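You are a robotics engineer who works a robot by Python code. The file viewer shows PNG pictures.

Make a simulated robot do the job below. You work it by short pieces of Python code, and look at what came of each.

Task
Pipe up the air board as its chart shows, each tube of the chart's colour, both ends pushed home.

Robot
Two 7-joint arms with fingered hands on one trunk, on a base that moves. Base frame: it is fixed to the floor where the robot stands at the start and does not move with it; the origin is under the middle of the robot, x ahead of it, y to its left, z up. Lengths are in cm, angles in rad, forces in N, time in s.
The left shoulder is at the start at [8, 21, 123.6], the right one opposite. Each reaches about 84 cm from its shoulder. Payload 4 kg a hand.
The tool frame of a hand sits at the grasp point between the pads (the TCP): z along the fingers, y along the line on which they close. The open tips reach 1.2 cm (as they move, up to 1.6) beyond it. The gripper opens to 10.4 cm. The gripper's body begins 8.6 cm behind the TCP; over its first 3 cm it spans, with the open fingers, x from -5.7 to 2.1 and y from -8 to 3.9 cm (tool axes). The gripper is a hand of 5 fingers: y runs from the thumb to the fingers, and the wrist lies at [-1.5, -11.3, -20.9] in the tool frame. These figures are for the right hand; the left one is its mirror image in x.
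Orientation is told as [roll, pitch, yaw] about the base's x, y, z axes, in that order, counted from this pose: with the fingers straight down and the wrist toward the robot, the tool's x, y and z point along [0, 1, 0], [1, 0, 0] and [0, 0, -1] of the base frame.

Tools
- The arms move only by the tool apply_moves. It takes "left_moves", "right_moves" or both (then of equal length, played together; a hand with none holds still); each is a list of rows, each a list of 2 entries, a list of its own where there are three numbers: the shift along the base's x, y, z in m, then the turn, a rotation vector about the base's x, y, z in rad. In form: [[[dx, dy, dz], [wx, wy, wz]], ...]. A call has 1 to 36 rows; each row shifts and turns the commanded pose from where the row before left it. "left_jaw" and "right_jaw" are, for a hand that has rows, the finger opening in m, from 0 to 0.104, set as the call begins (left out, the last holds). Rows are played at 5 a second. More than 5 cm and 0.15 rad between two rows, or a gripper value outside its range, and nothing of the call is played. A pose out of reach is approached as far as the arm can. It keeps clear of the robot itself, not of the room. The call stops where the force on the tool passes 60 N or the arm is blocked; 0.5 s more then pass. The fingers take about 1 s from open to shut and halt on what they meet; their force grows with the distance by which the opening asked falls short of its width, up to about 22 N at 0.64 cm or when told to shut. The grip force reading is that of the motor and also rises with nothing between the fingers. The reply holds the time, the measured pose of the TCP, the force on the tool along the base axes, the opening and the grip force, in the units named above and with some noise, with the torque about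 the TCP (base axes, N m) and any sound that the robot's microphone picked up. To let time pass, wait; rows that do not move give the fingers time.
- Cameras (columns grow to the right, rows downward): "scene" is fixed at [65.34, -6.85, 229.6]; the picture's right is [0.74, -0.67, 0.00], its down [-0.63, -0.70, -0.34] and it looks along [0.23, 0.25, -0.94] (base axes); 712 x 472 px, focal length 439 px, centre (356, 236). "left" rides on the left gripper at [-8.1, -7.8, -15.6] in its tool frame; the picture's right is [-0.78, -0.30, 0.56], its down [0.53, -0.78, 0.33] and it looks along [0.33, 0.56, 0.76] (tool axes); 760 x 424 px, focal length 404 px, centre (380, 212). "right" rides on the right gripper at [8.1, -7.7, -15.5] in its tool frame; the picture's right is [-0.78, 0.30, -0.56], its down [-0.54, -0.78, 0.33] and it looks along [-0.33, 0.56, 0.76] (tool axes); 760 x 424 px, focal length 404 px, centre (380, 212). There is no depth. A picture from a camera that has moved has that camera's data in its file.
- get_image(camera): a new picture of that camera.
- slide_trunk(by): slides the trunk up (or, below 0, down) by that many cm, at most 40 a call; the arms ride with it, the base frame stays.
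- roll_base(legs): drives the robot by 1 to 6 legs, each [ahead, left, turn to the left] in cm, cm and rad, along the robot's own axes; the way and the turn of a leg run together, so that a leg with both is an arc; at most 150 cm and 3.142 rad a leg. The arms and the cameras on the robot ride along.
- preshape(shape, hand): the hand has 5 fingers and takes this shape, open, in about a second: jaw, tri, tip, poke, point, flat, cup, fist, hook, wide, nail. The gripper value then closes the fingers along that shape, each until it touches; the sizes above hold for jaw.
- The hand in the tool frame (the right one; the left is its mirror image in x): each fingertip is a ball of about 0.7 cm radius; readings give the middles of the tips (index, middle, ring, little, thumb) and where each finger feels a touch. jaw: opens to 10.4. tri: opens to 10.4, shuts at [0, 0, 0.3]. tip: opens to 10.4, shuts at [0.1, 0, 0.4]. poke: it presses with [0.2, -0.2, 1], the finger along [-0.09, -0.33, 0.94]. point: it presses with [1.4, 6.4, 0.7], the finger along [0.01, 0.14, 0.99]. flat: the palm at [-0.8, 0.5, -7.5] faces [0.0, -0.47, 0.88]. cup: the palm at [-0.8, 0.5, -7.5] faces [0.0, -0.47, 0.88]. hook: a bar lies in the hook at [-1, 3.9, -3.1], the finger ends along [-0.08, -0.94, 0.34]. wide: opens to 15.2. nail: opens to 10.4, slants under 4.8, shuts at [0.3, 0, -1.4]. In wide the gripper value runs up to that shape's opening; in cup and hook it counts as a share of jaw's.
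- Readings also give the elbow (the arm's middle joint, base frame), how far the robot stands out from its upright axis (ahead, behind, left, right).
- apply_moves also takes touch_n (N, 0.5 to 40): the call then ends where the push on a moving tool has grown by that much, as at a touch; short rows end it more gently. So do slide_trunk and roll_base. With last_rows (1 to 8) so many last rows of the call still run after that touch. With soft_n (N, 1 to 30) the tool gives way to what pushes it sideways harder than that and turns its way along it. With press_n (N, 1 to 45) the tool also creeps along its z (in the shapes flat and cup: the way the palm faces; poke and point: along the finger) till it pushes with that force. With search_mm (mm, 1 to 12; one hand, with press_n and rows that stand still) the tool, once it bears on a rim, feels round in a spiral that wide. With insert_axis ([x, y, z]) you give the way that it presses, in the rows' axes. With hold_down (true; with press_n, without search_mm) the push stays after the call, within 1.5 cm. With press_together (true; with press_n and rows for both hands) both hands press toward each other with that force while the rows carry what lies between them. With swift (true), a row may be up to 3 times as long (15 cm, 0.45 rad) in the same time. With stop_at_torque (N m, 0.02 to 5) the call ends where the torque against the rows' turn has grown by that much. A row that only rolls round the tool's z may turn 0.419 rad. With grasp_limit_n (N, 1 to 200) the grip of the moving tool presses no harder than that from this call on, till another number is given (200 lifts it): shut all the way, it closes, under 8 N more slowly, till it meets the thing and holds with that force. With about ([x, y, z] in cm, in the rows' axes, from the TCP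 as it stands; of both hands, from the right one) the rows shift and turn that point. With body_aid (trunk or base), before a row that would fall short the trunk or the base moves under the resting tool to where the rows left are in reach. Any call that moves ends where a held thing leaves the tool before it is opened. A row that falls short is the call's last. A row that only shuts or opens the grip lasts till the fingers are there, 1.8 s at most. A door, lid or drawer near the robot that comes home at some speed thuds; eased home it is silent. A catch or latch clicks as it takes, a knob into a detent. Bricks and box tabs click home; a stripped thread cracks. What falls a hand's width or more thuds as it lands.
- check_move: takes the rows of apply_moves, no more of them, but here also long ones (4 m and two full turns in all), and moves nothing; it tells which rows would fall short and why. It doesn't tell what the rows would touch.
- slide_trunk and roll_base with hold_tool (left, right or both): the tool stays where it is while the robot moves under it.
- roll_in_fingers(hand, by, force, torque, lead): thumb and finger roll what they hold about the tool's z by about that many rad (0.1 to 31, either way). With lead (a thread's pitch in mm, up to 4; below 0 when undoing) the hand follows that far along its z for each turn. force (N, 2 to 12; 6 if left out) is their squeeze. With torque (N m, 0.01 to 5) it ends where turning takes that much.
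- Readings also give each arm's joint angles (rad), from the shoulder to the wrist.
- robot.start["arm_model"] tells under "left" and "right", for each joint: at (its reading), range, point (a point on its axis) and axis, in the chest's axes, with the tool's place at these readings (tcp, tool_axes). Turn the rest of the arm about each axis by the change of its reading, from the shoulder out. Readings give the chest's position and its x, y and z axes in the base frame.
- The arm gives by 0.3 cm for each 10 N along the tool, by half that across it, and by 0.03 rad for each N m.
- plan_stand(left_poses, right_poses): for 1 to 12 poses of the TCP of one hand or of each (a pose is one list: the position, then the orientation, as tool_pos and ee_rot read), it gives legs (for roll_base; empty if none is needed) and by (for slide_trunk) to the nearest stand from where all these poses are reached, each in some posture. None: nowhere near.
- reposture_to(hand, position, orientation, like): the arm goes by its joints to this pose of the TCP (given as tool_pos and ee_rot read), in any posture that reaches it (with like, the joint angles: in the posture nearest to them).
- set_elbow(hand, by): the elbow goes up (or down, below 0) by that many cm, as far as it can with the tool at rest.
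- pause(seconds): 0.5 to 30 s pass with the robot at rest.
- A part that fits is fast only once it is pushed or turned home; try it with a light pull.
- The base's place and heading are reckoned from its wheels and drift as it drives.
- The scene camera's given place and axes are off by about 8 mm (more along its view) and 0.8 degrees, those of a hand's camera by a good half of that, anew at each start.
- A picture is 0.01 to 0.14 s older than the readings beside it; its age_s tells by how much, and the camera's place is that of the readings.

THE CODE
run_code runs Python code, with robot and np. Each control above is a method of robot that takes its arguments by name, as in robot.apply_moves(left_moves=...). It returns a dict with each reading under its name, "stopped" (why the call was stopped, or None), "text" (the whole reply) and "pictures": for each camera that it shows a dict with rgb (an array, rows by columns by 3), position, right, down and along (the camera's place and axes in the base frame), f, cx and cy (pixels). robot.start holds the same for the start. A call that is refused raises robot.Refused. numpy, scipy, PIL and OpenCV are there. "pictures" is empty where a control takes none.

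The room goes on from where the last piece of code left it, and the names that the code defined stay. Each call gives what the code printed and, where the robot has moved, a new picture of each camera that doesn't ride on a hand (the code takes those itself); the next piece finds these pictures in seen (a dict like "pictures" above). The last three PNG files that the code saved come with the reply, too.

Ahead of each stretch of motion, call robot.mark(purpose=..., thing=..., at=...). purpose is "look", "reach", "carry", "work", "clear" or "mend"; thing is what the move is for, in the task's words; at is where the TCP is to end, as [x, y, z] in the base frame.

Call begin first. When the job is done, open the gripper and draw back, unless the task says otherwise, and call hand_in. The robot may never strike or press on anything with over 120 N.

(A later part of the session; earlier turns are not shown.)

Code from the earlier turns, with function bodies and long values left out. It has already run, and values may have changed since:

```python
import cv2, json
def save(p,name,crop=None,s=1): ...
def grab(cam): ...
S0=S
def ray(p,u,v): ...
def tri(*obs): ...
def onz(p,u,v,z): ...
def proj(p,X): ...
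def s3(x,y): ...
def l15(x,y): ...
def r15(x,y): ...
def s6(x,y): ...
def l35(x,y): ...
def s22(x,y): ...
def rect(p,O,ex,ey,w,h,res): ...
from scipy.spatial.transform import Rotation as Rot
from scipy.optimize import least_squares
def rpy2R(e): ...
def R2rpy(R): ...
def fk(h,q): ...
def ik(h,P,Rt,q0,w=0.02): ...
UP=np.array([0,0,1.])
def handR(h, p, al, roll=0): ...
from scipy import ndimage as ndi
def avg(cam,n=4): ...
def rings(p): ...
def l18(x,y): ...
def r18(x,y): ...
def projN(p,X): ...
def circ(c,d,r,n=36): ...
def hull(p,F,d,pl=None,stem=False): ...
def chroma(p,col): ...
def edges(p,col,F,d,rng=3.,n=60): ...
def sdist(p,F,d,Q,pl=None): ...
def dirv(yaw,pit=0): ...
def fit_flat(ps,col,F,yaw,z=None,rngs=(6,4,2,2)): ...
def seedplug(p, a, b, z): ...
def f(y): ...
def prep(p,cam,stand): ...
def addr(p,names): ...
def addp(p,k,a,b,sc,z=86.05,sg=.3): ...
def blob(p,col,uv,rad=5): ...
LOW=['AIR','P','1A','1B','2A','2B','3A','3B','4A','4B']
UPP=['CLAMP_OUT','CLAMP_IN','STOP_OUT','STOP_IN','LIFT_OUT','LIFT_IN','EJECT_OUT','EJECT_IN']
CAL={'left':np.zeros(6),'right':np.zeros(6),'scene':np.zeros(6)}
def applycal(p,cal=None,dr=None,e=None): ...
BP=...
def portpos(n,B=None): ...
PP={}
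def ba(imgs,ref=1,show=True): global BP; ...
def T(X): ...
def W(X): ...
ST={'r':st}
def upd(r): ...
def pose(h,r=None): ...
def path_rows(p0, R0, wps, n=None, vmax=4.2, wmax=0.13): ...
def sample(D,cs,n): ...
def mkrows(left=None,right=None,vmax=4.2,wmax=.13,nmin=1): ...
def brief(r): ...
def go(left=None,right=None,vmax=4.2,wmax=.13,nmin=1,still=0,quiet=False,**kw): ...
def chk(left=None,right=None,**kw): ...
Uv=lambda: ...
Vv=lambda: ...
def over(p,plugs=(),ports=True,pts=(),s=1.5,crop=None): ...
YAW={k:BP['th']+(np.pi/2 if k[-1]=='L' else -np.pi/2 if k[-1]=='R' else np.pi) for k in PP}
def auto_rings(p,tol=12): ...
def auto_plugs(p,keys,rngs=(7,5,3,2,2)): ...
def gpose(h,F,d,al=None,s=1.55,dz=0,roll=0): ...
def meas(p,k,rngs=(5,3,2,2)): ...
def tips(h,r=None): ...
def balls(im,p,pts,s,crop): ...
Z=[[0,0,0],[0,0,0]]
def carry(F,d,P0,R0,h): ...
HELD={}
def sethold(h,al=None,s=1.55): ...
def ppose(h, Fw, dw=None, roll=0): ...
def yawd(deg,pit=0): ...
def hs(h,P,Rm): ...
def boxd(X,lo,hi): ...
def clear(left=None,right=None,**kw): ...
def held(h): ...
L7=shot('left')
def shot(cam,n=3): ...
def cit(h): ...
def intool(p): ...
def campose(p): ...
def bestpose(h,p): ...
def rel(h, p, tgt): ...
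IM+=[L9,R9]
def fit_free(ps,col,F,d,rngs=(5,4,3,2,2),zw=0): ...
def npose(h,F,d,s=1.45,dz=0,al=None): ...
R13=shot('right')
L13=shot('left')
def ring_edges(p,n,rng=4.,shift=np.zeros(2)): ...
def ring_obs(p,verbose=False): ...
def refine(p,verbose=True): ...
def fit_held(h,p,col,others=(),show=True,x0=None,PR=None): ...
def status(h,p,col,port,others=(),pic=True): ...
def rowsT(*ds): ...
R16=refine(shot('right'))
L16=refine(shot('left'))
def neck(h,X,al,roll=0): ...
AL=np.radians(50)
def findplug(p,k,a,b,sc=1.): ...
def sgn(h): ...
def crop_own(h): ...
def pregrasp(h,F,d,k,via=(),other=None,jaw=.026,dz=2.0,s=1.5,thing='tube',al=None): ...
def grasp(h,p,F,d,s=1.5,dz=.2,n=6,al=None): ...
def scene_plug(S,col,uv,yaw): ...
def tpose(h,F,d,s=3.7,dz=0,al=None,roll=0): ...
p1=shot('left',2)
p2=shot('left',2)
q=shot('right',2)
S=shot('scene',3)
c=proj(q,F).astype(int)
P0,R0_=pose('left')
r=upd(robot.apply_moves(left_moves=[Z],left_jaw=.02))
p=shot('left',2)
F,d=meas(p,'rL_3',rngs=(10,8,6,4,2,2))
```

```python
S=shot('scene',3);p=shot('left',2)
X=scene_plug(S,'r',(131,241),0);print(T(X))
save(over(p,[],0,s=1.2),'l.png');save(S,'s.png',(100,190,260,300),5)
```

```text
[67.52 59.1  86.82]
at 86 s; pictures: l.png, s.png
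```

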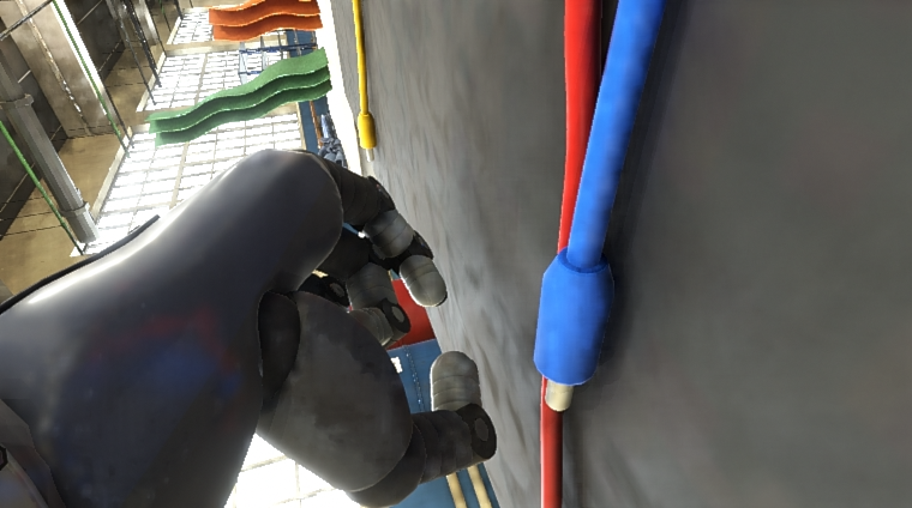

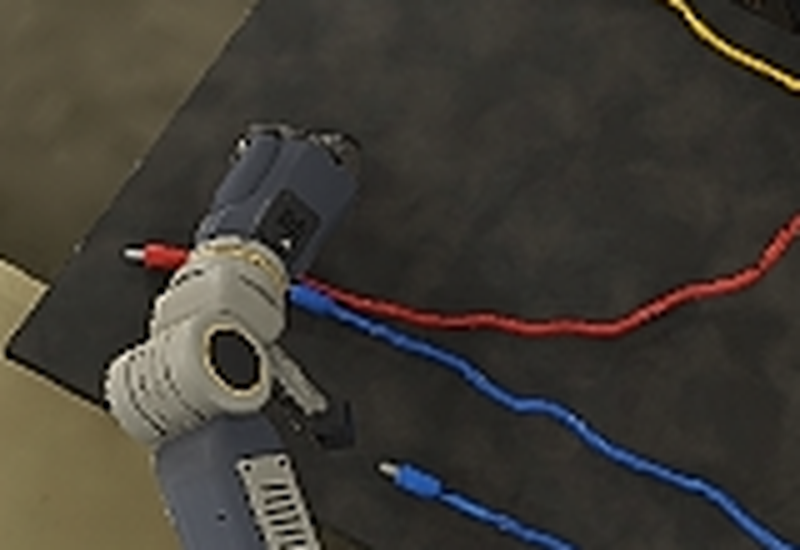

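```python
d=yawd(108);F=X+1.3*d
P0,R0_=pose('left')
p,F,d=pregrasp('left',F,d,'rL_4',via=[(P0+UP*1.5-Uv()*1,R0_)],jaw=.02,dz=2.2,s=3.9,thing='red tube')
save(over(p,[(F,d)],0,s=3.5,crop=(290,170,520,400)),'l.png')
```

```text
7 rows; min hand-hand 60.1, board 16.7, table 2.7; max sep 90.3
t 87.7 stopped: None
  left [68.   57.86 88.36] F [ 1.12  0.44 -0.3 ] open 2.05 grip 0.0 elb [41.65 19.6  93.46] q [ 0.56  0.18  0.23  1.64 -0.4  -0.84 -0.69]
  right [ 82.18 -30.03 103.8 ] F [ 0.61  0.2  -1.1 ] open 2.28 grip 0.1 elb [ 47.39 -30.79  95.75] q [ 0.65  0.43 -0.16  1.95  0.94 -1.63 -1.75]
  > left joints allow a turn about the tool's z of: [3.142, -2.967]
left no rings
rL_4 [67.73 58.79 86.82] yaw 110.8 32 0.10
at 88 s; pictures: scene, l.png
```

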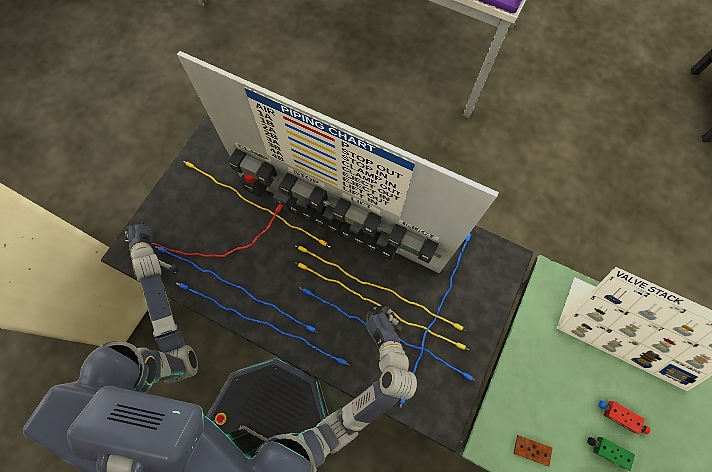

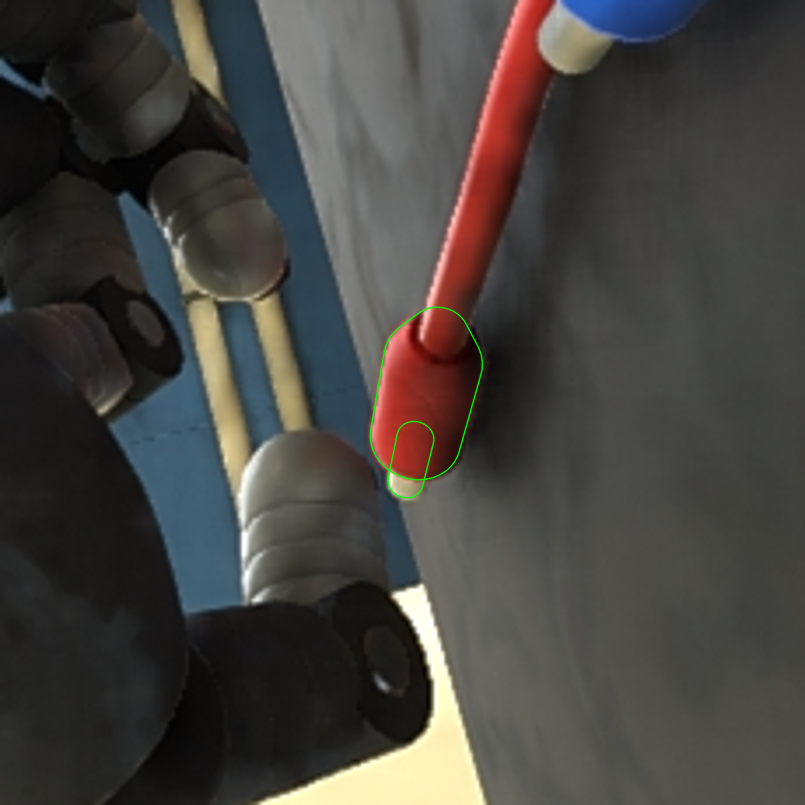

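```python
r=grasp('left',p,F,d,s=3.9,dz=.2,n=14)
p1=shot('left',2)
P0,R0_=pose('left')
robot.mark(purpose='carry',thing='red tube',at=(portpos('AIR')-Uv()*5).tolist())
r=go(left=[(P0+UP*3,R0_),ppose('left',W([75,58,94.5]),yawd(85))],vmax=2.5,wmax=.1);print(r['left_fingertips'])
p2=shot('left',2);S=shot('scene',3)
save(np.hstack([over(p1,[(F,d)],0,s=3.5,crop=crop_own('left')),over(p2,[held('left')],0,s=3.5,crop=crop_own('left')),over(S,[],0,s=9.5,crop=(105,185,175,255))]),'l.png')
```

```text
t 90.0 stopped: None
  left [68.5  57.26 86.25] F [ 0.34 -0.23  2.7 ] open 0.0 grip 10.7 elb [41.62 19.12 93.73] q [ 0.52  0.17  0.23  1.58 -0.52 -0.8  -0.54]
  right [ 82.18 -30.12 103.84] F [-0.01  0.54 -0.4 ] open 2.28 grip 0.1 elb [ 47.39 -30.79  95.75] q [ 0.65  0.43 -0.16  1.95  0.94 -1.63 -1.75]
  > left_mean force: [0.53, -0.03, 1.71]
  > left_touch: [[-0.67, 0.35, -0.5], -, -, -, [-0.81, -0.63, -0.56]]
  > right_mean force: [-0.16, 0.04, 0.04]
  > left joints allow a turn about the tool's z of: [3.142, -2.793]
[[-0.39, 0.63, -1.19], [0.89, -0.39, -4.71], [2.6, -0.74, -5.56], [3.58, -0.83, -6.22], [-0.14, -1.21, -1.42]]
t 92.4 stopped: None
  left [74.56 55.48 93.75] F [-0.02  0.22  0.2 ] open 0.0 grip 6.4 elb [44.52 21.63 94.02] q [ 0.64  0.29  0.18  1.72  0.08 -0.97 -1.25]
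  right [ 82.05 -30.15 103.9 ] F [-0.13 -0.91 -0.7 ] open 2.28 grip 0.1 elb [ 47.39 -30.79  95.75] q [ 0.65  0.43 -0.16  1.95  0.94 -1.63 -1.75]
  > left joints allow a turn about the tool's z of: [2.618, -0.524]
[[-0.39, 0.5, -1.35], [0.92, -0.2, -5.93], [2.53, -0.45, -6.59], [3.69, -0.52, -7.08], [-0.29, -1.13, -1.36]]
at 92 s; pictures: scene, l.png
```

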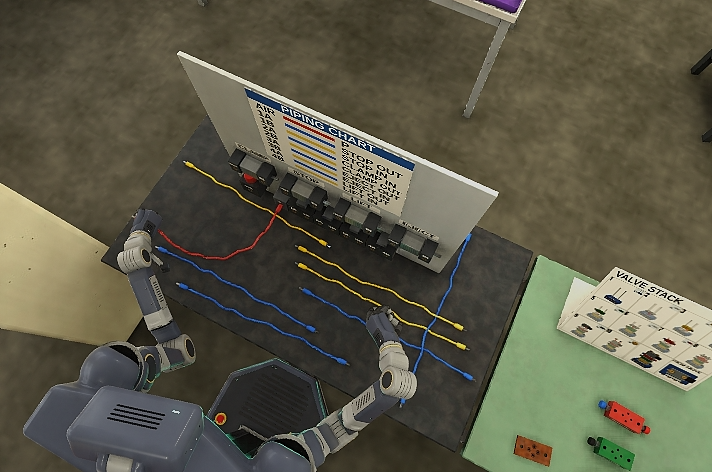

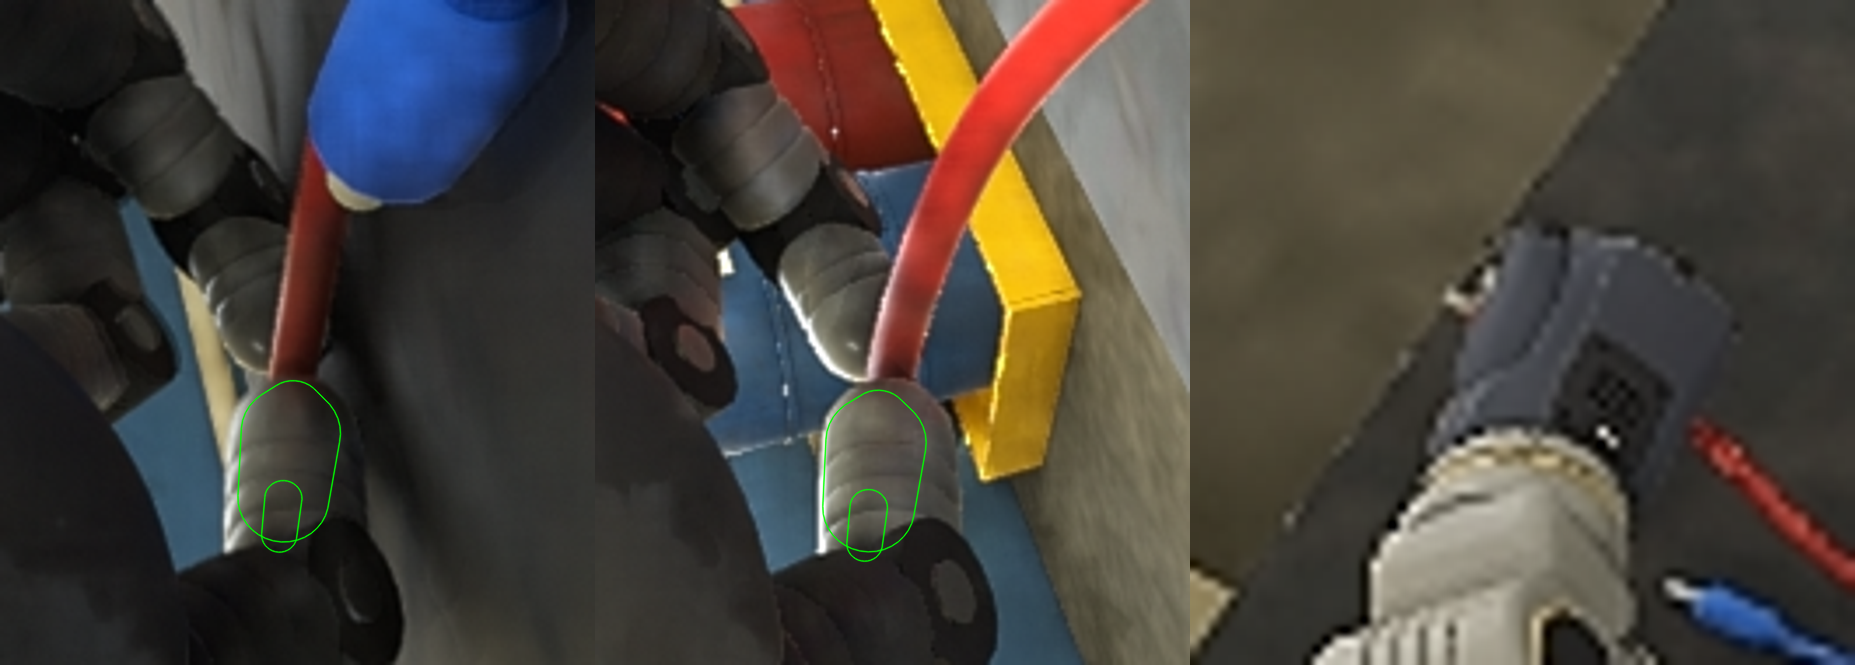

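```python
HELD['left'].update(c0=np.array([-.33,-.28,-1.33]));HELD['left']['F']=HELD['left']['c0']+3.9*HELD['left']['d']
wl=[ppose('left',W([88,46,95]),yawd(40)),ppose('left',W([93,34,94.5]),yawd(8)),ppose('left',portpos('AIR')-Uv()*3.0)]
wr=[(W([91.5,11,99]),handR('right',yawd(5),AL))]
o=clear(wl,wr)
robot.mark(purpose='carry',thing='red tube',at=wl[-1][0].tolist())
r=go(wl,wr,vmax=3.5,wmax=.12);print(r['left_fingertips'])
p=refine(shot('left'));q=refine(shot('right'));S=shot('scene',4)
def around(p,X,w,h,s,plugs=(),ports=1):
    c=proj(p,X).astype(int);H_,W_=p['rgb'].shape[:2];x0=int(np.clip(c[0]-w//2,0,W_-w));y0=int(np.clip(c[1]-h//2,0,H_-h));return over(p,plugs,ports,s=s,crop=(x0,y0,x0+w,y0+h))
hp=held('left')
save(np.hstack([around(p,hp[0],120,150,4,[hp]),around(q,hp[0],75,75,8,[hp]),around(S,hp[0],40,40,15,[hp])]),'l.png')
```

```text
14 rows; min hand-hand 10.7, board 4.6, table 8.0; max sep 84.5
t 96.4 stopped: None
  left [94.58 29.9  93.46] F [-0.23 -0.34 -0.4 ] open 0.0 grip 6.3 elb [53.93 27.35 99.54] q [ 0.54  0.7  -0.06  1.1   1.01 -1.44 -2.31]
  right [91.51 10.95 98.97] F [ 0.25 -0.2   0.8 ] open 2.28 grip 0.1 elb [ 58.08 -20.69 100.41] q [-0.21  0.76 -0.52  1.3   0.49 -0.93 -1.23]
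  > left joints allow a turn about the tool's z of: [3.665, -1.745]
  > right joints allow a turn about the tool's z of: [3.491, -2.443]
[[-0.39, 0.5, -1.35], [0.92, -0.2, -5.93], [2.53, -0.45, -6.59], [3.69, -0.52, -7.08], [-0.28, -1.08, -1.35]]
left ['1A', '1B', '2A', '2B', '3A', 'STOP_OUT', 'STOP_IN'] e [0.07 0.16 0.04] res 0.27
right ['AIR', '1A', '1B'] e [-0.02  0.09  0.17] res 0.15
at 96 s; pictures: scene, l.png
```

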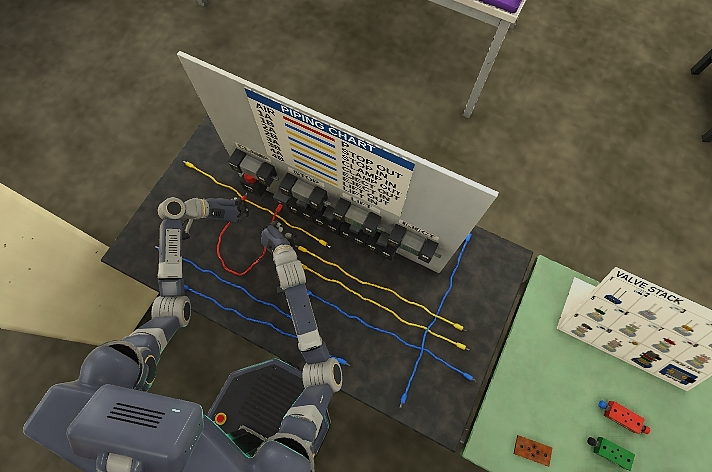

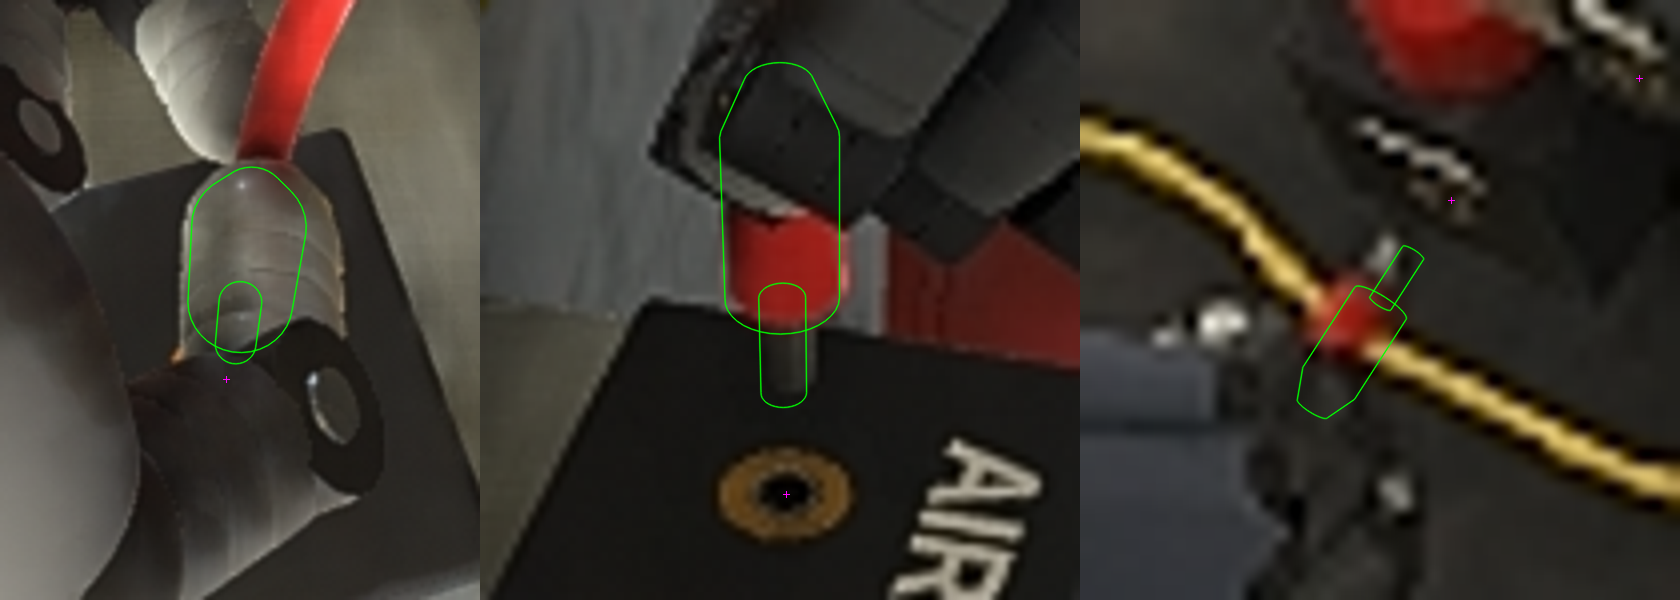

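```python
def scene_ring(S,n):
    im=S['rgb'].astype(float);sig=np.clip((im[...,0]-im[...,2])-14,0,None)*((im[...,0]-im[...,1])>5)*(im[...,0]<150);c=proj(S,portpos(n));ys,xs=np.mgrid[:sig.shape[0],:sig.shape[1]]+.5
    for i in range(3):
        w=sig*((xs-c[0])**2+(ys-c[1])**2<3.6**2);c=np.array([(w*xs).sum(),(w*ys).sum()])/w.sum()
    return c
applycal(S0)
ev=proj(S0,portpos('2A')+Vv())-proj(S0,portpos('2A'));print(ev)
for n in LOW+UPP:
    c=scene_ring(S0,n);dd=c-proj(S0,portpos(n));print(n,'%.2f'%(dd@ev/(ev@ev)),end='; ');S0['obs'][n]=(c[0],c[1],.6)
IM+=[R13,L13,R16,L16,L7 if False else p,q]
for z in (R13,L13,R16,L16): ring_obs(z)
ba(IM,show=False);print({k:round(float(v),3) for k,v in BP.items()},CAL)
for n in LOW+UPP:
    dd=np.array(S0['obs'][n][:2])-proj(S0,portpos(n));print(n,'%.2f'%(dd@ev/(ev@ev)),end='; ')
SCN={k:S0[k] for k in ('position','right','down','along')}
def scene(n=4): S=avg('scene',n);S.update(SCN);return S
def scene_lat(S,col,F,d,s0=.15,s1=1.2):
    # sideways offset (px) of the coloured body from the model, between s0 and s1 behind its front
    a=proj(S,F);ax=proj(S,F-d)-a;L_=np.linalg.norm(ax);e=ax/L_;nn=np.array([-e[1],e[0]]);sig=chroma(S,col);off=0
    for it in range(3):
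        ss,tt=np.meshgrid(np.linspace(s0,s1,8),np.arange(-4,4.01,.25)+off);P=a+ss[...,None]*ax+tt[...,None]*nn-.5
        v=ndi.map_coordinates(sig,[P[...,1],P[...,0]],order=1);w=np.clip(v-.35*v.max(),0,None);off=(w*tt).sum()/max(w.sum(),1e-6)
    sm=(w*ss).sum()/max(w.sum(),1e-6);return a+sm*ax+off*nn,nn,sm,v.max()
S=scene(6);refine(p);refine(q)
P,Rm=campose(p);Fw=P+Rm@HELD['left']['F'];dw=Rm@HELD['left']['d'];print(T(Fw),T(dw))
c,nn,sm,mx=scene_lat(S,'r',Fw,dw);print((c-proj(S,Fw-sm*dw))@ev/(ev@ev),sm,mx)
c,nn,sm,mx=scene_lat(S,'r',portpos('P'),Uv(),.3,2.);print('P check',(c-proj(S,portpos('P')-sm*Uv()))@ev/(ev@ev),sm,mx)
```

```text
[-2.66 -1.29]
AIR 0.21; P 0.67; 1A 0.22; 1B 0.19; 2A -0.03; 2B 0.17; 3A 0.43; 3B 0.22; 4A 0.07; 4B -0.55; CLAMP_OUT 0.31; CLAMP_IN 0.33; STOP_OUT 0.11; STOP_IN 0.19; LIFT_OUT -0.17; LIFT_IN 0.06; EJECT_OUT -0.02; EJECT_IN -0.26; {'th': 0.357, 'ul': 100.085, 'uu': 100.092, 'zl': 94.06, 'zu': 107.556, 'vl': 12.965, 'dl': 4.801, 'vu': 32.065, 'du': 18.004, 'wu': 9.992, 'vair': 30.063, 'uair': 100.096, 'vp': 18.063, 'zt': 86.813} {'left': array([ 0.13,  0.27,  0.37,  0.  , -0.  ,  0.01]), 'right': array([-0.08, -0.37, -1.21, -0.  , -0.01, -0.01]), 'scene': array([ 0.06,  0.43,  0.44, -0.01,  0.01,  0.  ])}
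AIR -0.07; P 0.47; 1A 0.04; 1B 0.04; 2A -0.15; 2B 0.06; 3A 0.34; 3B 0.16; 4A 0.02; 4B -0.58; CLAMP_OUT 0.04; CLAMP_IN 0.13; STOP_OUT -0.04; STOP_IN 0.11; LIFT_OUT -0.20; LIFT_IN 0.07; EJECT_OUT 0.04; EJECT_IN -0.16; left ['1A', '1B', '2A', '2B', '3A', 'STOP_OUT', 'STOP_IN'] e [0.05 0.05 0.06] res 0.22
right ['AIR', '1A', '1B'] e [-0.04  0.03  0.16] res 0.11
[97.23 30.17 94.06] [ 1.    0.01 -0.01]
0.12177150736680108 0.7401179955380863 118.41329
P check -0.06915603381438044 1.1684390966235192 126.41863
at 96 s; pictures: none, as the robot has not moved
```

```python
def fit_neck(h,p,col,q=None,S=None,show=True,sig_ang=.08):
    H=HELD[h];Rh=handR(h,Uv(),H['al']);d0=Rh.T@Uv();n0=Rh.T@UP;yv=np.array([0,1.,0]);c0=H['c0'];P,Rm=campose(p);s0=H['s']
    def mk(x):
        d=d0*np.cos(x[0])+np.sin(x[0])*n0+x[1]*yv;d/=np.linalg.norm(d);return c0+x[2]*n0+x[3]*yv+x[4]*d,d
    def wk(x): F,d=mk(x);return P+Rm@F,Rm@d
    x=np.array(H.get('x',[0,0,0,0,s0]),float);ps=[z for z in (q,) if z is not None];so=None
    for rng in (6,4,3,2,2):
        Fw,dw=wk(x);Q=[edges(z,col,Fw,dw,rng,n=90) for z in ps]
        for i,z in enumerate(ps):   # only the front part is in sight
            a=proj(z,Fw-dw*1.0);ax=proj(z,Fw)-a;Q[i]=Q[i][(Q[i]-a)@ax>0]
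        if S is not None:
            so=scene_lat(S,col,Fw,dw)
            if so[3]<45: so=None
        def f(y):
            Fw,dw=wk(y);o=[sdist(z,Fw,dw,e)/.7 for z,e in zip(ps,Q)]
            if so is not None: o.append([((proj(S,Fw-so[2]*dw)-so[0])@so[1])/.3])
            return np.r_[np.concatenate(o) if o else [],y[0]/sig_ang,y[1]/sig_ang,y[2]/.12,y[3]/.1,(y[4]-s0)/.15]
        def rho(z):
            m=len(z)-5;o=np.vstack([np.log1p(z),1/(1+z),-1/(1+z)**2]);o[0,m:]=z[m:];o[1,m:]=1;o[2,m:]=0;return o
        r=least_squares(f,x,loss=rho,f_scale=2.5 if rng>2 else 1.5);x=r.x
    F,d=mk(x);H.update(F=F,d=d,x=x)
    if show: print(h,'pitch %.1f yaw %.1f up %.2f lat %.2f s %.2f'%(np.degrees(x[0]),np.degrees(x[1]),*x[2:]),[len(z) for z in Q],'scene',None if so is None else '%.2f (%d)'%(r.fun[-6]*.3,so[3]))
    return wk(x)
def look(h,col,port,obs=True,sc=True,pic=True,name='l.png'):
    p=refine(shot(h),False);q=refine(shot('left' if h=='right' else 'right'),False) if obs else None;S=scene(5) if sc else None
    pw=fit_neck(h,p,col,q,S);e=T(pw[0]+1.4*pw[1])-T(portpos(port));dt=T(pw[1]);print(' tip-port',e,'dir yaw %.1f pitch %.1f'%(np.degrees(dt[1]),np.degrees(dt[2])),'rings',len(p['obs']),len(q['obs']) if q else 0)
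    if pic: save(np.hstack([around(p,pw[0],120,140,3,[pw])]+([around(q,pw[0],70,70,6,[pw])] if q else [])+([around(S,pw[0],35,35,12,[pw])] if S else [])),name)
    return p,e
p,e=look('left','r','AIR')
```

```text
left pitch 0.9 yaw -2.8 up -0.06 lat -0.00 s 3.87 [39] scene 0.05 (119)
 tip-port [-1.5   0.38  0.01] dir yaw 3.1 pitch 0.6 rings 7 3
at 96 s; pictures: l.png
```

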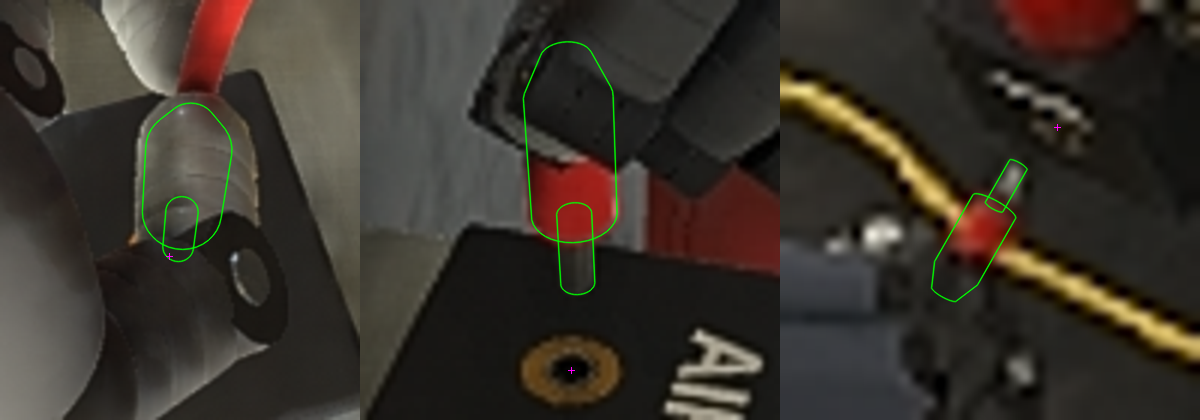

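```python
def tipnow(h,p,P0):
    # tip of the stem relative to the picture's pose, from the readings
    P,Rm=pose(h);Pc,Rc=campose(p);H=HELD[h];return P+(Pc-P0[0])+(Rm@P0[1].T@Rc)@(H['F']+1.4*H['d'])
def feed(h,p,port,thing,roll=0,depth=1.0):
    P0=pose(h);robot.mark(purpose='work',thing=thing,at=ppose(h,portpos(port),roll=roll)[0].tolist())
    t=rel(h,p,ppose(h,portpos(port)-Uv()*1.75,roll=roll))
    rows=mkrows(**{h:[t]},vmax=.8,wmax=.05,nmin=2)[h+'_moves']+rowsT(*[[(depth+.35)/5,0,0]]*5)
    r=upd(robot.apply_moves(**{h+'_moves':rows},touch_n=6));e=T(tipnow(h,p,P0))-T(portpos(port))
    print('feed',r['stopped'],'tip-port',e,'F',T(np.array(r[h+'_force'])));return r,e,P0
r,e,P0=feed('left',p,'AIR','red tube into AIR')
q=refine(shot('right',2),False);home=(portpos('AIR'),Uv())
save(around(q,home[0],70,70,6,[home]),'l.png')
```

```text
feed None tip-port [ 0.86 -0.06 -0.06] F [-2.99  0.58 -0.5 ]
at 98 s; pictures: scene, l.png
```

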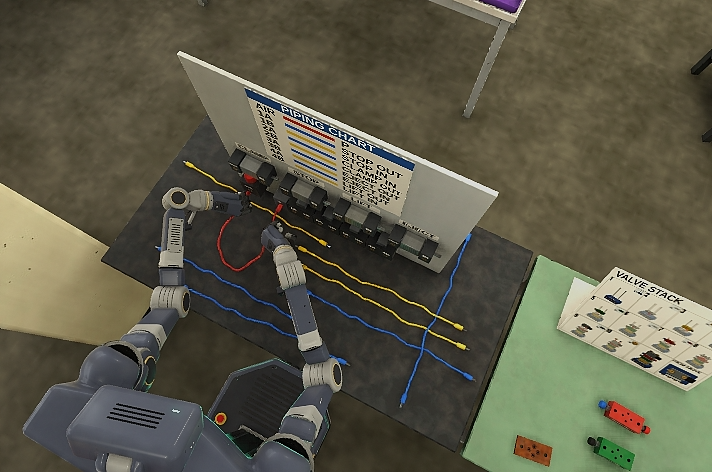

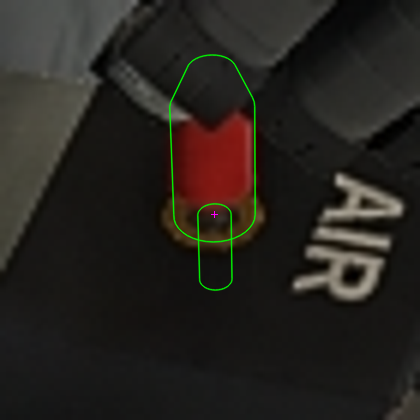

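```python
def heard(r): return [l for l in r['text'].split('\n') if l.startswith('heard')]
def meanF(r,h):
    l=[l for l in r['text'].split('\n') if l.startswith(h+'_mean force')];return T(np.array(json.loads(l[0].split(':')[1]))) if l else None
def press(h,p,P0,port,n=22,rows=6):
    r=upd(robot.apply_moves(**{h+'_moves':[Z]*rows},press_n=n,insert_axis=Uv().tolist()))
    print('press',r['stopped'],heard(r),'tip-port',T(tipnow(h,p,P0))-T(portpos(port)),'F',T(np.array(r[h+'_force'])),'open',r[h+'_opening']);return r
def pull(h,p,P0,port,thing,n=4,rows=6):
    robot.mark(purpose='work',thing=thing+', light pull',at=pose(h)[0].tolist())
    r=upd(robot.apply_moves(**{h+'_moves':[Z]*rows},press_n=n,insert_axis=(-Uv()).tolist()))
    print('pull',r['stopped'],heard(r),'tip-port',T(tipnow(h,p,P0))-T(portpos(port)),'F',T(np.array(r[h+'_force'])),'mean',meanF(r,h));return r
r=press('left',p,P0,'AIR')
if any('snap' in x for x in heard(r)): r=pull('left',p,P0,'AIR','red tube in AIR')
q=refine(shot('right',2),False)
save(around(q,home[0],70,70,6,[home]),'l.png')
```

```text
press None ['heard: snap'] tip-port [ 1.68  0.08 -0.11] F [-14.25   0.72  -0.1 ] open 0.03
pull None [] tip-port [ 1.29 -0.1   0.09] F [ 4.4   0.07 -0.4 ] mean [0.74 0.8  0.23]
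at 101 s; pictures: scene, l.png
```

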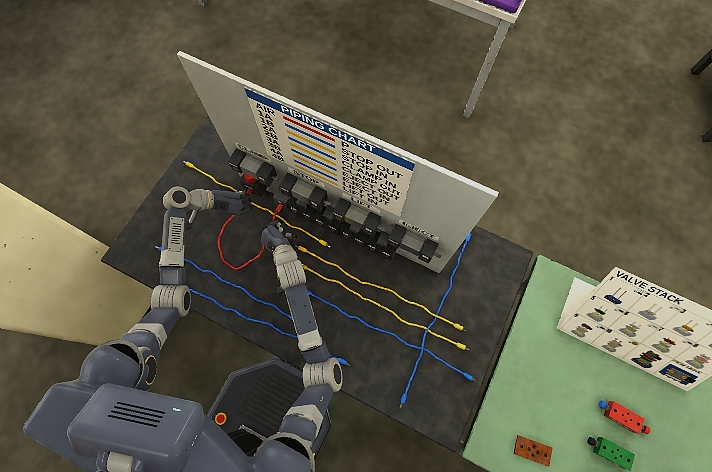

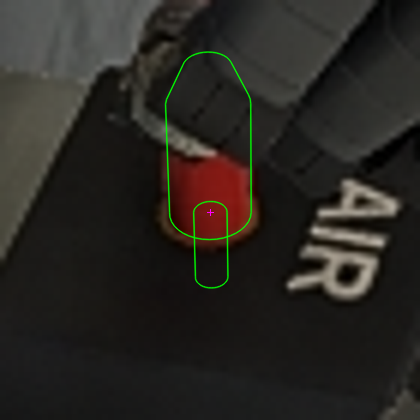

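```python
def chest(r=None):
    r=r or ST['r'];return np.array(r['chest position']),np.array(r['chest axes']).T
def ikw(h,t,q0=None,dbase=(0,0,0),dyaw=0,tries=4):
    c,A=chest();c=c+W(np.array(dbase,float));A=Rot.from_rotvec([0,0,dyaw]).as_matrix()@A;best=None;rs=np.random.RandomState(0)
    q0=np.array(ST['r'][h+'_joint angles']) if q0 is None else q0
    for i in range(tries):
        q,e=ik(h,A.T@(t[0]-c),A.T@t[1],q0+(rs.randn(7)*.5 if i else 0))
        if best is None or e<best[1]-.02: best=(q,e)
        if e<.05: break
    q,e=best;return q,e,T(c+A@fk(h,q)[2][3])
Fb=PP['bxN']+1.2*yawd(180)
for yw in (-180,-165,-150):
  for db in ((0,0,0),(0,0,10),(0,0,20),(0,15,5),(-10,0,10)):
    t=npose('right',Fb,yawd(yw),s=3.9);q,e,el=ikw('right',t,np.array([.4,.1,.2,1.7,-.5,-1.2,-.3]),db);print(yw,db,'%.2f'%e,q,el)
t=npose('right',Fb,yawd(-180),s=3.9,dz=3)
chk(right=[(W([78,-25,104]),handR('right',yawd(-60),AL)),(W([70,-42,98]),handR('right',yawd(-130),AL)),t])
```

```text
-180 (0, 0, 0) 0.00 [-0.    0.53  0.39  1.14 -1.2  -1.99  0.65] [ 52.75 -23.    96.66]
-180 (0, 0, 10) 0.00 [ 0.17  0.52  0.12  0.79 -0.94 -1.86  0.99] [ 52.17 -25.8  106.43]
-180 (0, 0, 20) 0.35 [ 0.23  0.76  0.02  0.05 -0.83 -1.53  1.38] [ 57.78 -28.12 120.25]
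-180 (0, 15, 5) 0.00 [ 0.48  0.73  0.18  0.64 -1.12 -1.64  0.76] [ 55.9  -16.95 104.85]
-180 (-10, 0, 10) 1.26 [ 0.18  0.99  0.14  0.05 -0.93 -1.68  1.25] [ 52.75 -27.82 115.24]
-165 (0, 0, 0) 0.00 [ 0.06  0.37  0.12  1.34 -1.09 -1.94  0.54] [ 48.1  -24.08  94.77]
-165 (0, 0, 10) 0.00 [ 0.11  0.36  0.06  1.02 -0.97 -1.78  0.84] [ 47.71 -24.61 104.66]
-165 (0, 0, 20) 0.00 [ 0.14  0.5   0.01  0.46 -0.92 -1.54  1.18] [ 51.68 -25.57 116.19]
-165 (0, 15, 5) 0.00 [ 0.43  0.52  0.12  0.96 -1.09 -1.53  0.55] [ 51.19 -14.09 101.42]
-165 (-10, 0, 10) 0.00 [ 0.12  0.8  -0.01  0.35 -0.9  -1.68  1.05] [ 49.12 -26.18 111.1 ]
-150 (0, 0, 0) 0.00 [ 0.09  0.21 -0.01  1.53 -1.05 -1.83  0.43] [ 43.44 -24.22  93.72]
-150 (0, 0, 10) 0.00 [ 0.09  0.19 -0.02  1.22 -1.   -1.66  0.72] [ 42.79 -24.19 103.63]
-150 (0, 0, 20) 0.00 [ 0.09  0.29 -0.03  0.75 -0.99 -1.46  1.03] [ 45.85 -24.48 114.17]
-150 (0, 15, 5) 0.00 [ 0.39  0.33  0.13  1.22 -1.06 -1.36  0.37] [ 46.38 -11.52  99.41]
-150 (-10, 0, 10) 0.00 [ 0.07  0.56 -0.02  0.74 -0.98 -1.61  0.82] [ 43.28 -24.74 106.93]
27 rows: every row is in reach
right fingertips at the last pose, as now bent (base frame): [[78.7, -20.4, 89.7], [79.8, -17.7, 92.8], [79.3, -17.5, 94.5], [79.0, -17.4, 95.7], [77.6, -16.8, 89.7]]
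at 101 s; pictures: scene
```

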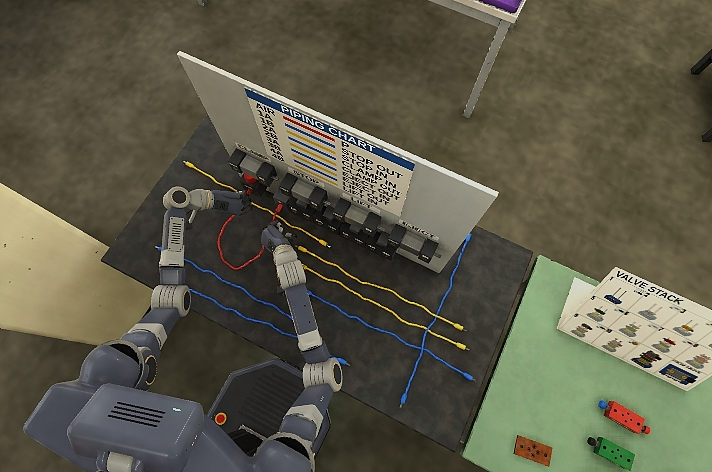

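```python
HS=np.array([[.2,1.3,-1.4,.8],[.2,-1.4,-1.4,.8],[.3,2.8,-1.7,.8],[.3,4.6,-2.7,.95],[.7,3.2,-6.8,1.3],[-1.2,2.6,-3.2,.95],[-2.9,2.2,-3.6,.95],[-4.3,2.2,-4.5,.95],[-4.3,1.5,-8,1.5],[-1.5,-1.5,-10,4.],[.3,-3.6,-2.3,.95],[.3,-4,-7,2.2],[-1.5,-6,-15,4.5],[-1.5,-11.3,-20.9,6.],[8.1,-7.7,-15.5,2.3]])
def plug(k): d=dirv(YAW[k]);return np.r_[PP[k][:2],BP['zt']]+1.2*d,d
def letgo(h,thing):
    P0,R0_=pose(h);robot.mark(purpose='clear',thing=thing,at=(P0+UP*3.5-Uv()*2).tolist())
    upd(robot.apply_moves(**{h+'_moves':rowsT([.2,0,0],[0,0,0]),h+'_jaw':.02}));P0,R0_=pose(h);return (P0+UP*3.5-Uv()*2,R0_)
def grasp(h,p,F,d,s=3.9,dz=.2,n=14,al=None):
    al=AL if al is None else al
    t=rel(h,p,npose(h,F,d,s=s,dz=dz,al=al));go(**{h:[t]},vmax=1.2,nmin=3,quiet=True)
    r=upd(robot.apply_moves(**{h+'_moves':[Z,Z],h+'_jaw':0},grasp_limit_n=n));ft=np.array(r[h+'_fingertips']);print('grasp',r['stopped'],'gap %.2f'%(ft[0,1]-ft[4,1]),ft[0],ft[4],'grip',r[h+'_gripper_force'],'F',meanF(r,h))
    c0=np.array([.33*sgn(h),-.28,-1.33]);dt=handR(h,Uv(),al).T@Uv();HELD[h]=dict(al=al,s=s,c0=c0,F=c0+s*dt,d=dt)
    return r
def gap(h): ft=np.array(ST['r'][h+'_fingertips']);return round(float(ft[0,1]-ft[4,1]),2),round(float(ft[1,2]),2)
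up=letgo('left','red tube')
F,d=plug('b2L')
wr=[(W([85,-20,102]),handR('right',yawd(-35),AL)),(W([80,-57,97]),handR('right',yawd(-90),AL))]
p,F,d=pregrasp('left',F,d,'b2L',via=[up,(W([86,18,102]),handR('left',yawd(35),AL)),(W([80,-2,95]),handR('left',yawd(85),AL))],other=wr,jaw=.02,dz=2.2,s=3.9,thing='blue tube for 1A')
save(over(p,[(F,d)],0,s=2,crop=(290,120,560,400)),'l.png')
```

```text
19 rows; min hand-hand 9.1, board 3.2, table 2.2; max sep 53.8
t 108.0 stopped: None
  left [79.48 -3.99 88.15] F [-0.35 -0.08 -0.2 ] open 2.05 grip 0.0 elb [52.97  6.99 99.36] q [-0.72  0.7  -0.38  0.96 -0.78 -1.81  0.55]
  right [ 79.88 -56.78  96.95] F [-0.01  0.54 -0.5 ] open 2.28 grip 0.2 elb [ 47.04 -28.58  94.71] q [ 0.54  0.38  0.01  1.72 -0.25 -1.09 -0.86]
  > left joints allow a turn about the tool's z of: [2.094, -0.698]
  > right joints allow a turn about the tool's z of: [3.316, -1.92]
left ['2B', '3A', 'STOP_IN'] e [-0.02 -0.08  0.06] res 0.11
b2L [79.29 -2.68 86.81] yaw 88.0 47 0.18
at 108 s; pictures: scene, l.png
```

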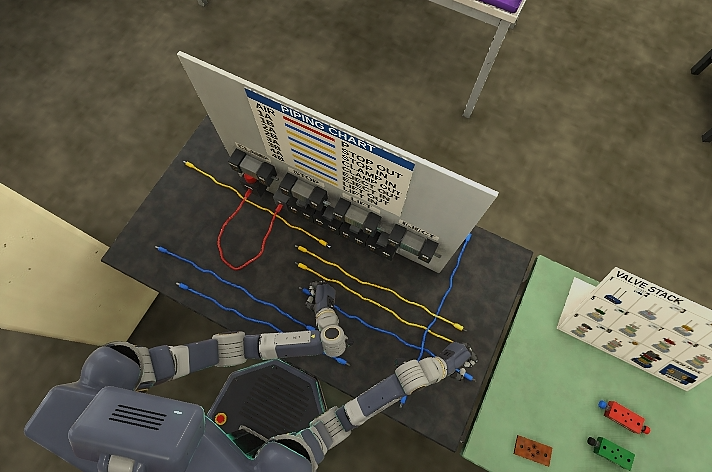

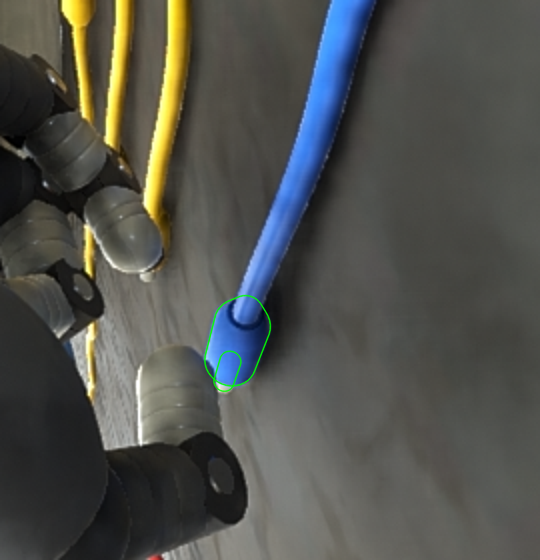

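```python
r=grasp('left',p,F,d)
P0,R0_=pose('left')
robot.mark(purpose='carry',thing='blue tube for 1A',at=W([79.5,20,94]).tolist())
r=go(left=[(P0+UP*2.5+Vv()*1,R0_),ppose('left',W([79.5,10,94]),yawd(88)),ppose('left',W([80,24,95]),yawd(82))],vmax=3.2);print(gap('left'))
S=scene(3);q=shot('right',2)
save(S,'s.png',(200,210,500,430),3.2)
```

```text
grasp None gap 1.59 [-0.48  0.54 -1.33] [-0.28 -1.05 -1.55] grip 12.6 F [0.01 0.02 0.23]
t 113.7 stopped: None
  left [79.74 21.2  94.69] F [-0.39 -0.18 -0.1 ] open 0.0 grip 14.2 elb [42.61 18.18 93.64] q [-0.1   0.19 -0.28  1.87 -0.8  -1.42 -0.2 ]
  right [ 79.89 -56.76  96.96] F [-0.94 -0.51 -0.1 ] open 2.28 grip 0.0 elb [ 47.04 -28.58  94.71] q [ 0.54  0.38  0.01  1.71 -0.25 -1.09 -0.86]
  > left joints allow a turn about the tool's z of: [1.222, -2.967]
(1.61, -5.81)
at 114 s; pictures: scene, s.png
```

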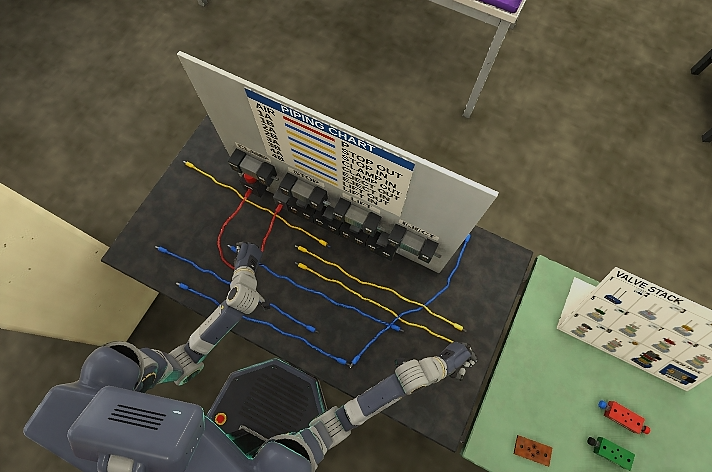

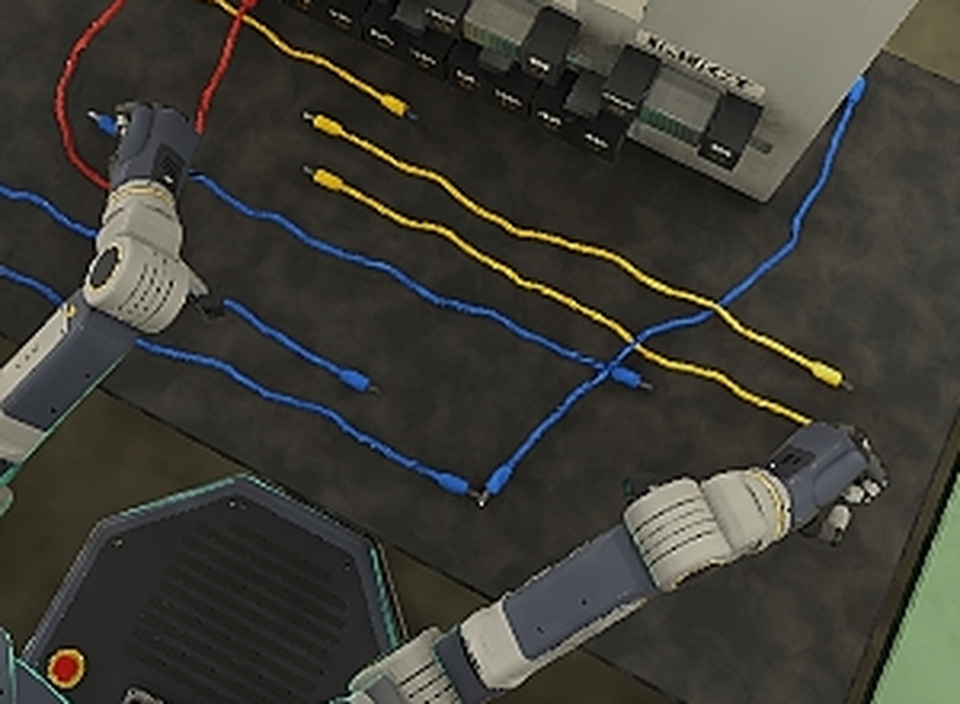

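```python
def topview(S,u0=52,u1=128,v0=-70,v1=70,res=8,z=None,grid=True):
    z=BP['zt'] if z is None else z
    im=rect(S,W([u1,v1,z]),-Vv(),-Uv(),v1-v0,u1-u0,res)
    for u in range(int(np.ceil(u0/10))*10,int(u1)+1,10):
        cv2.putText(im,str(u),(0,int((u1-u)*res)+4),0,.4,(255,255,255))
        for v in range(int(np.ceil(v0/10))*10,int(v1)+1,10): cv2.drawMarker(im,(int((v1-v)*res),int((u1-u)*res)),(200,200,200),cv2.MARKER_CROSS,5,1)
    for v in range(int(np.ceil(v0/10))*10,int(v1)+1,10): cv2.putText(im,str(v),(int((v1-v)*res)-8,12),0,.4,(255,255,255))
    return im
def splug(S,k,u,v,yaw):
    # fit a lying plug in the scene picture from a rough place and direction
    c=blob(S,k[0],proj(S,W([u,v,BP['zt']])),4);X=onz(S,*c,BP['zt']);d=yawd(yaw);PP[k]=X+.1*d;YAW[k]=np.arctan2(d[1],d[0]);print(k,T(PP[k]));return plug(k)
S=scene(5);save(topview(S,55,128,-65,0,12),'s.png')
Fb,db=splug(S,'bxN',67.5,-26.5,-190)
for al in (50,35):
  for dbase in ((0,0,0),(0,0,10),(0,10,10),(0,15,5),(0,20,5),(-5,15,0)):
    t=npose('right',Fb,db,s=3.9,al=np.radians(al));q,e,el=ikw('right',t,np.array([0,.53,.39,1.14,-1.2,-1.9,.65]),dbase);print(al,dbase,'%.2f'%e,q,el)
```

```text
bxN [ 67.37 -26.7   86.81]
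50 (0, 0, 0) 0.00 [-0.61  0.97  1.38  0.9  -1.81 -1.99  1.06] [ 57.91  -8.36 106.41]
50 (0, 0, 10) 0.00 [-0.33  0.8   0.87  0.47 -1.25 -1.99  1.39] [ 57.81 -15.85 111.71]
50 (0, 10, 10) 0.00 [-0.04  0.74  0.52  0.48 -1.09 -1.93  1.25] [ 57.89 -12.16 110.36]
50 (0, 15, 5) 0.00 [ 0.03  0.73  0.47  0.68 -1.16 -1.98  1.02] [ 57.58  -8.58 105.04]
50 (0, 20, 5) 0.00 [ 0.16  0.78  0.45  0.58 -1.19 -1.9   0.99] [ 58.69  -6.28 106.05]
50 (-5, 15, 0) 0.00 [ 0.03  0.96  0.66  0.48 -1.38 -1.99  1.03] [ 57.69  -8.36 105.21]
35 (0, 0, 0) 0.00 [-0.74  0.8   1.15  1.18 -1.49 -1.99  1.09] [ 53.06  -8.61 102.06]
35 (0, 0, 10) 0.00 [-0.46  0.58  0.65  0.88 -0.96 -1.99  1.43] [ 51.88 -16.2  107.65]
35 (0, 10, 10) 0.00 [-0.18  0.55  0.53  0.9  -0.99 -1.88  1.26] [ 52.68 -10.45 107.12]
35 (0, 15, 5) 0.00 [-0.07  0.57  0.5   1.03 -1.06 -1.91  1.05] [ 53.61  -6.98 102.46]
35 (0, 20, 5) 0.00 [ 0.06  0.62  0.5   0.97 -1.1  -1.82  0.99] [ 54.94  -3.98 103.16]
35 (-5, 15, 0) 0.00 [-0.03  0.77  0.47  0.89 -1.13 -1.96  1.03] [ 53.53  -7.51 100.87]
at 114 s; pictures: s.png
```

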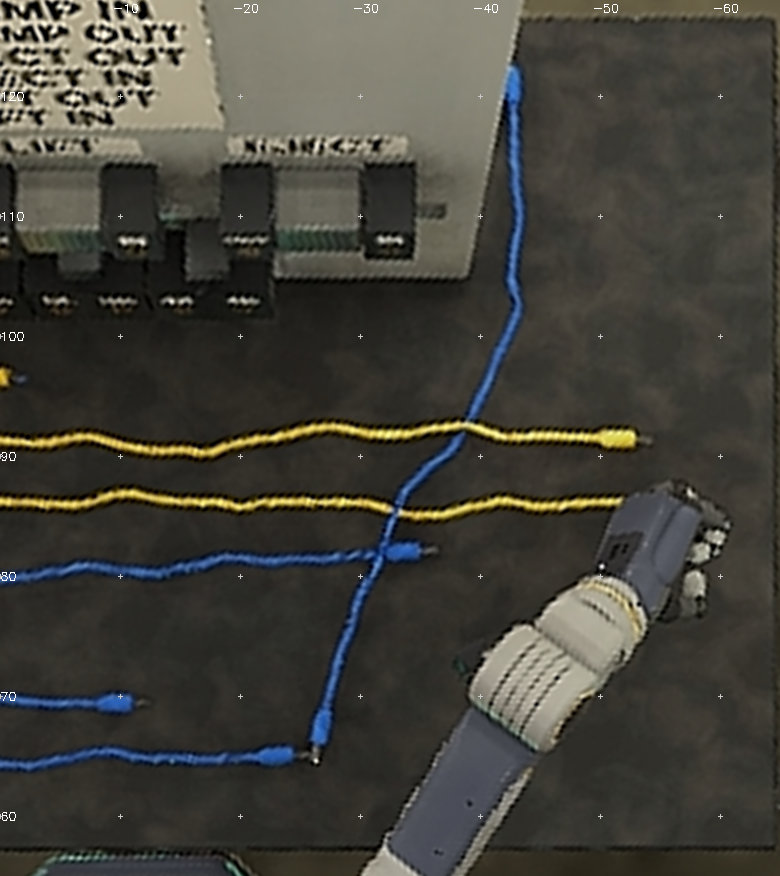

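```python
Fb,db=splug(S,'bxN',67.5,-26.5,-188)
for yw,al in ((-188,45),(-182,45),(-182,38)):
    al=np.radians(al);t=npose('right',Fb-3.9*db+3.9*yawd(yw),yawd(yw),s=3.9,dz=2.2,al=al);t2=(t[0]-UP*2,t[1])
    w=[(W([72,-42,96]),handR('right',yawd(-140),al)),t,t2];clear(right=w);chk(right=w)
```

```text
bxN [ 67.37 -26.7   86.81]
16 rows; min hand-hand 19.1, board 10.0, table 0.1; max sep 77.2
16 rows: every row is in reach
right fingertips at the last pose, as now bent (base frame): [[75.5, -2.9, 86.9], [76.6, -0.5, 90.1], [76.0, -0.3, 91.8], [75.6, -0.1, 93.0], [74.8, 0.7, 86.9]]
15 rows; min hand-hand 17.4, board 11.1, table 0.1; max sep 77.2
15 rows: every row is in reach
right fingertips at the last pose, as now bent (base frame): [[75.7, -2.9, 87.0], [76.6, -0.4, 90.1], [75.9, -0.1, 91.8], [75.5, -0.1, 93.0], [74.7, 0.7, 86.9]]
15 rows; min hand-hand 16.6, board 12.6, table 0.1; max sep 77.2
15 rows: every row is in reach
right fingertips at the last pose, as now bent (base frame): [[75.7, -2.9, 86.9], [76.2, -0.5, 90.3], [75.4, -0.4, 91.9], [74.8, -0.3, 93.0], [74.7, 0.7, 86.9]]
at 114 s; pictures: scene
```

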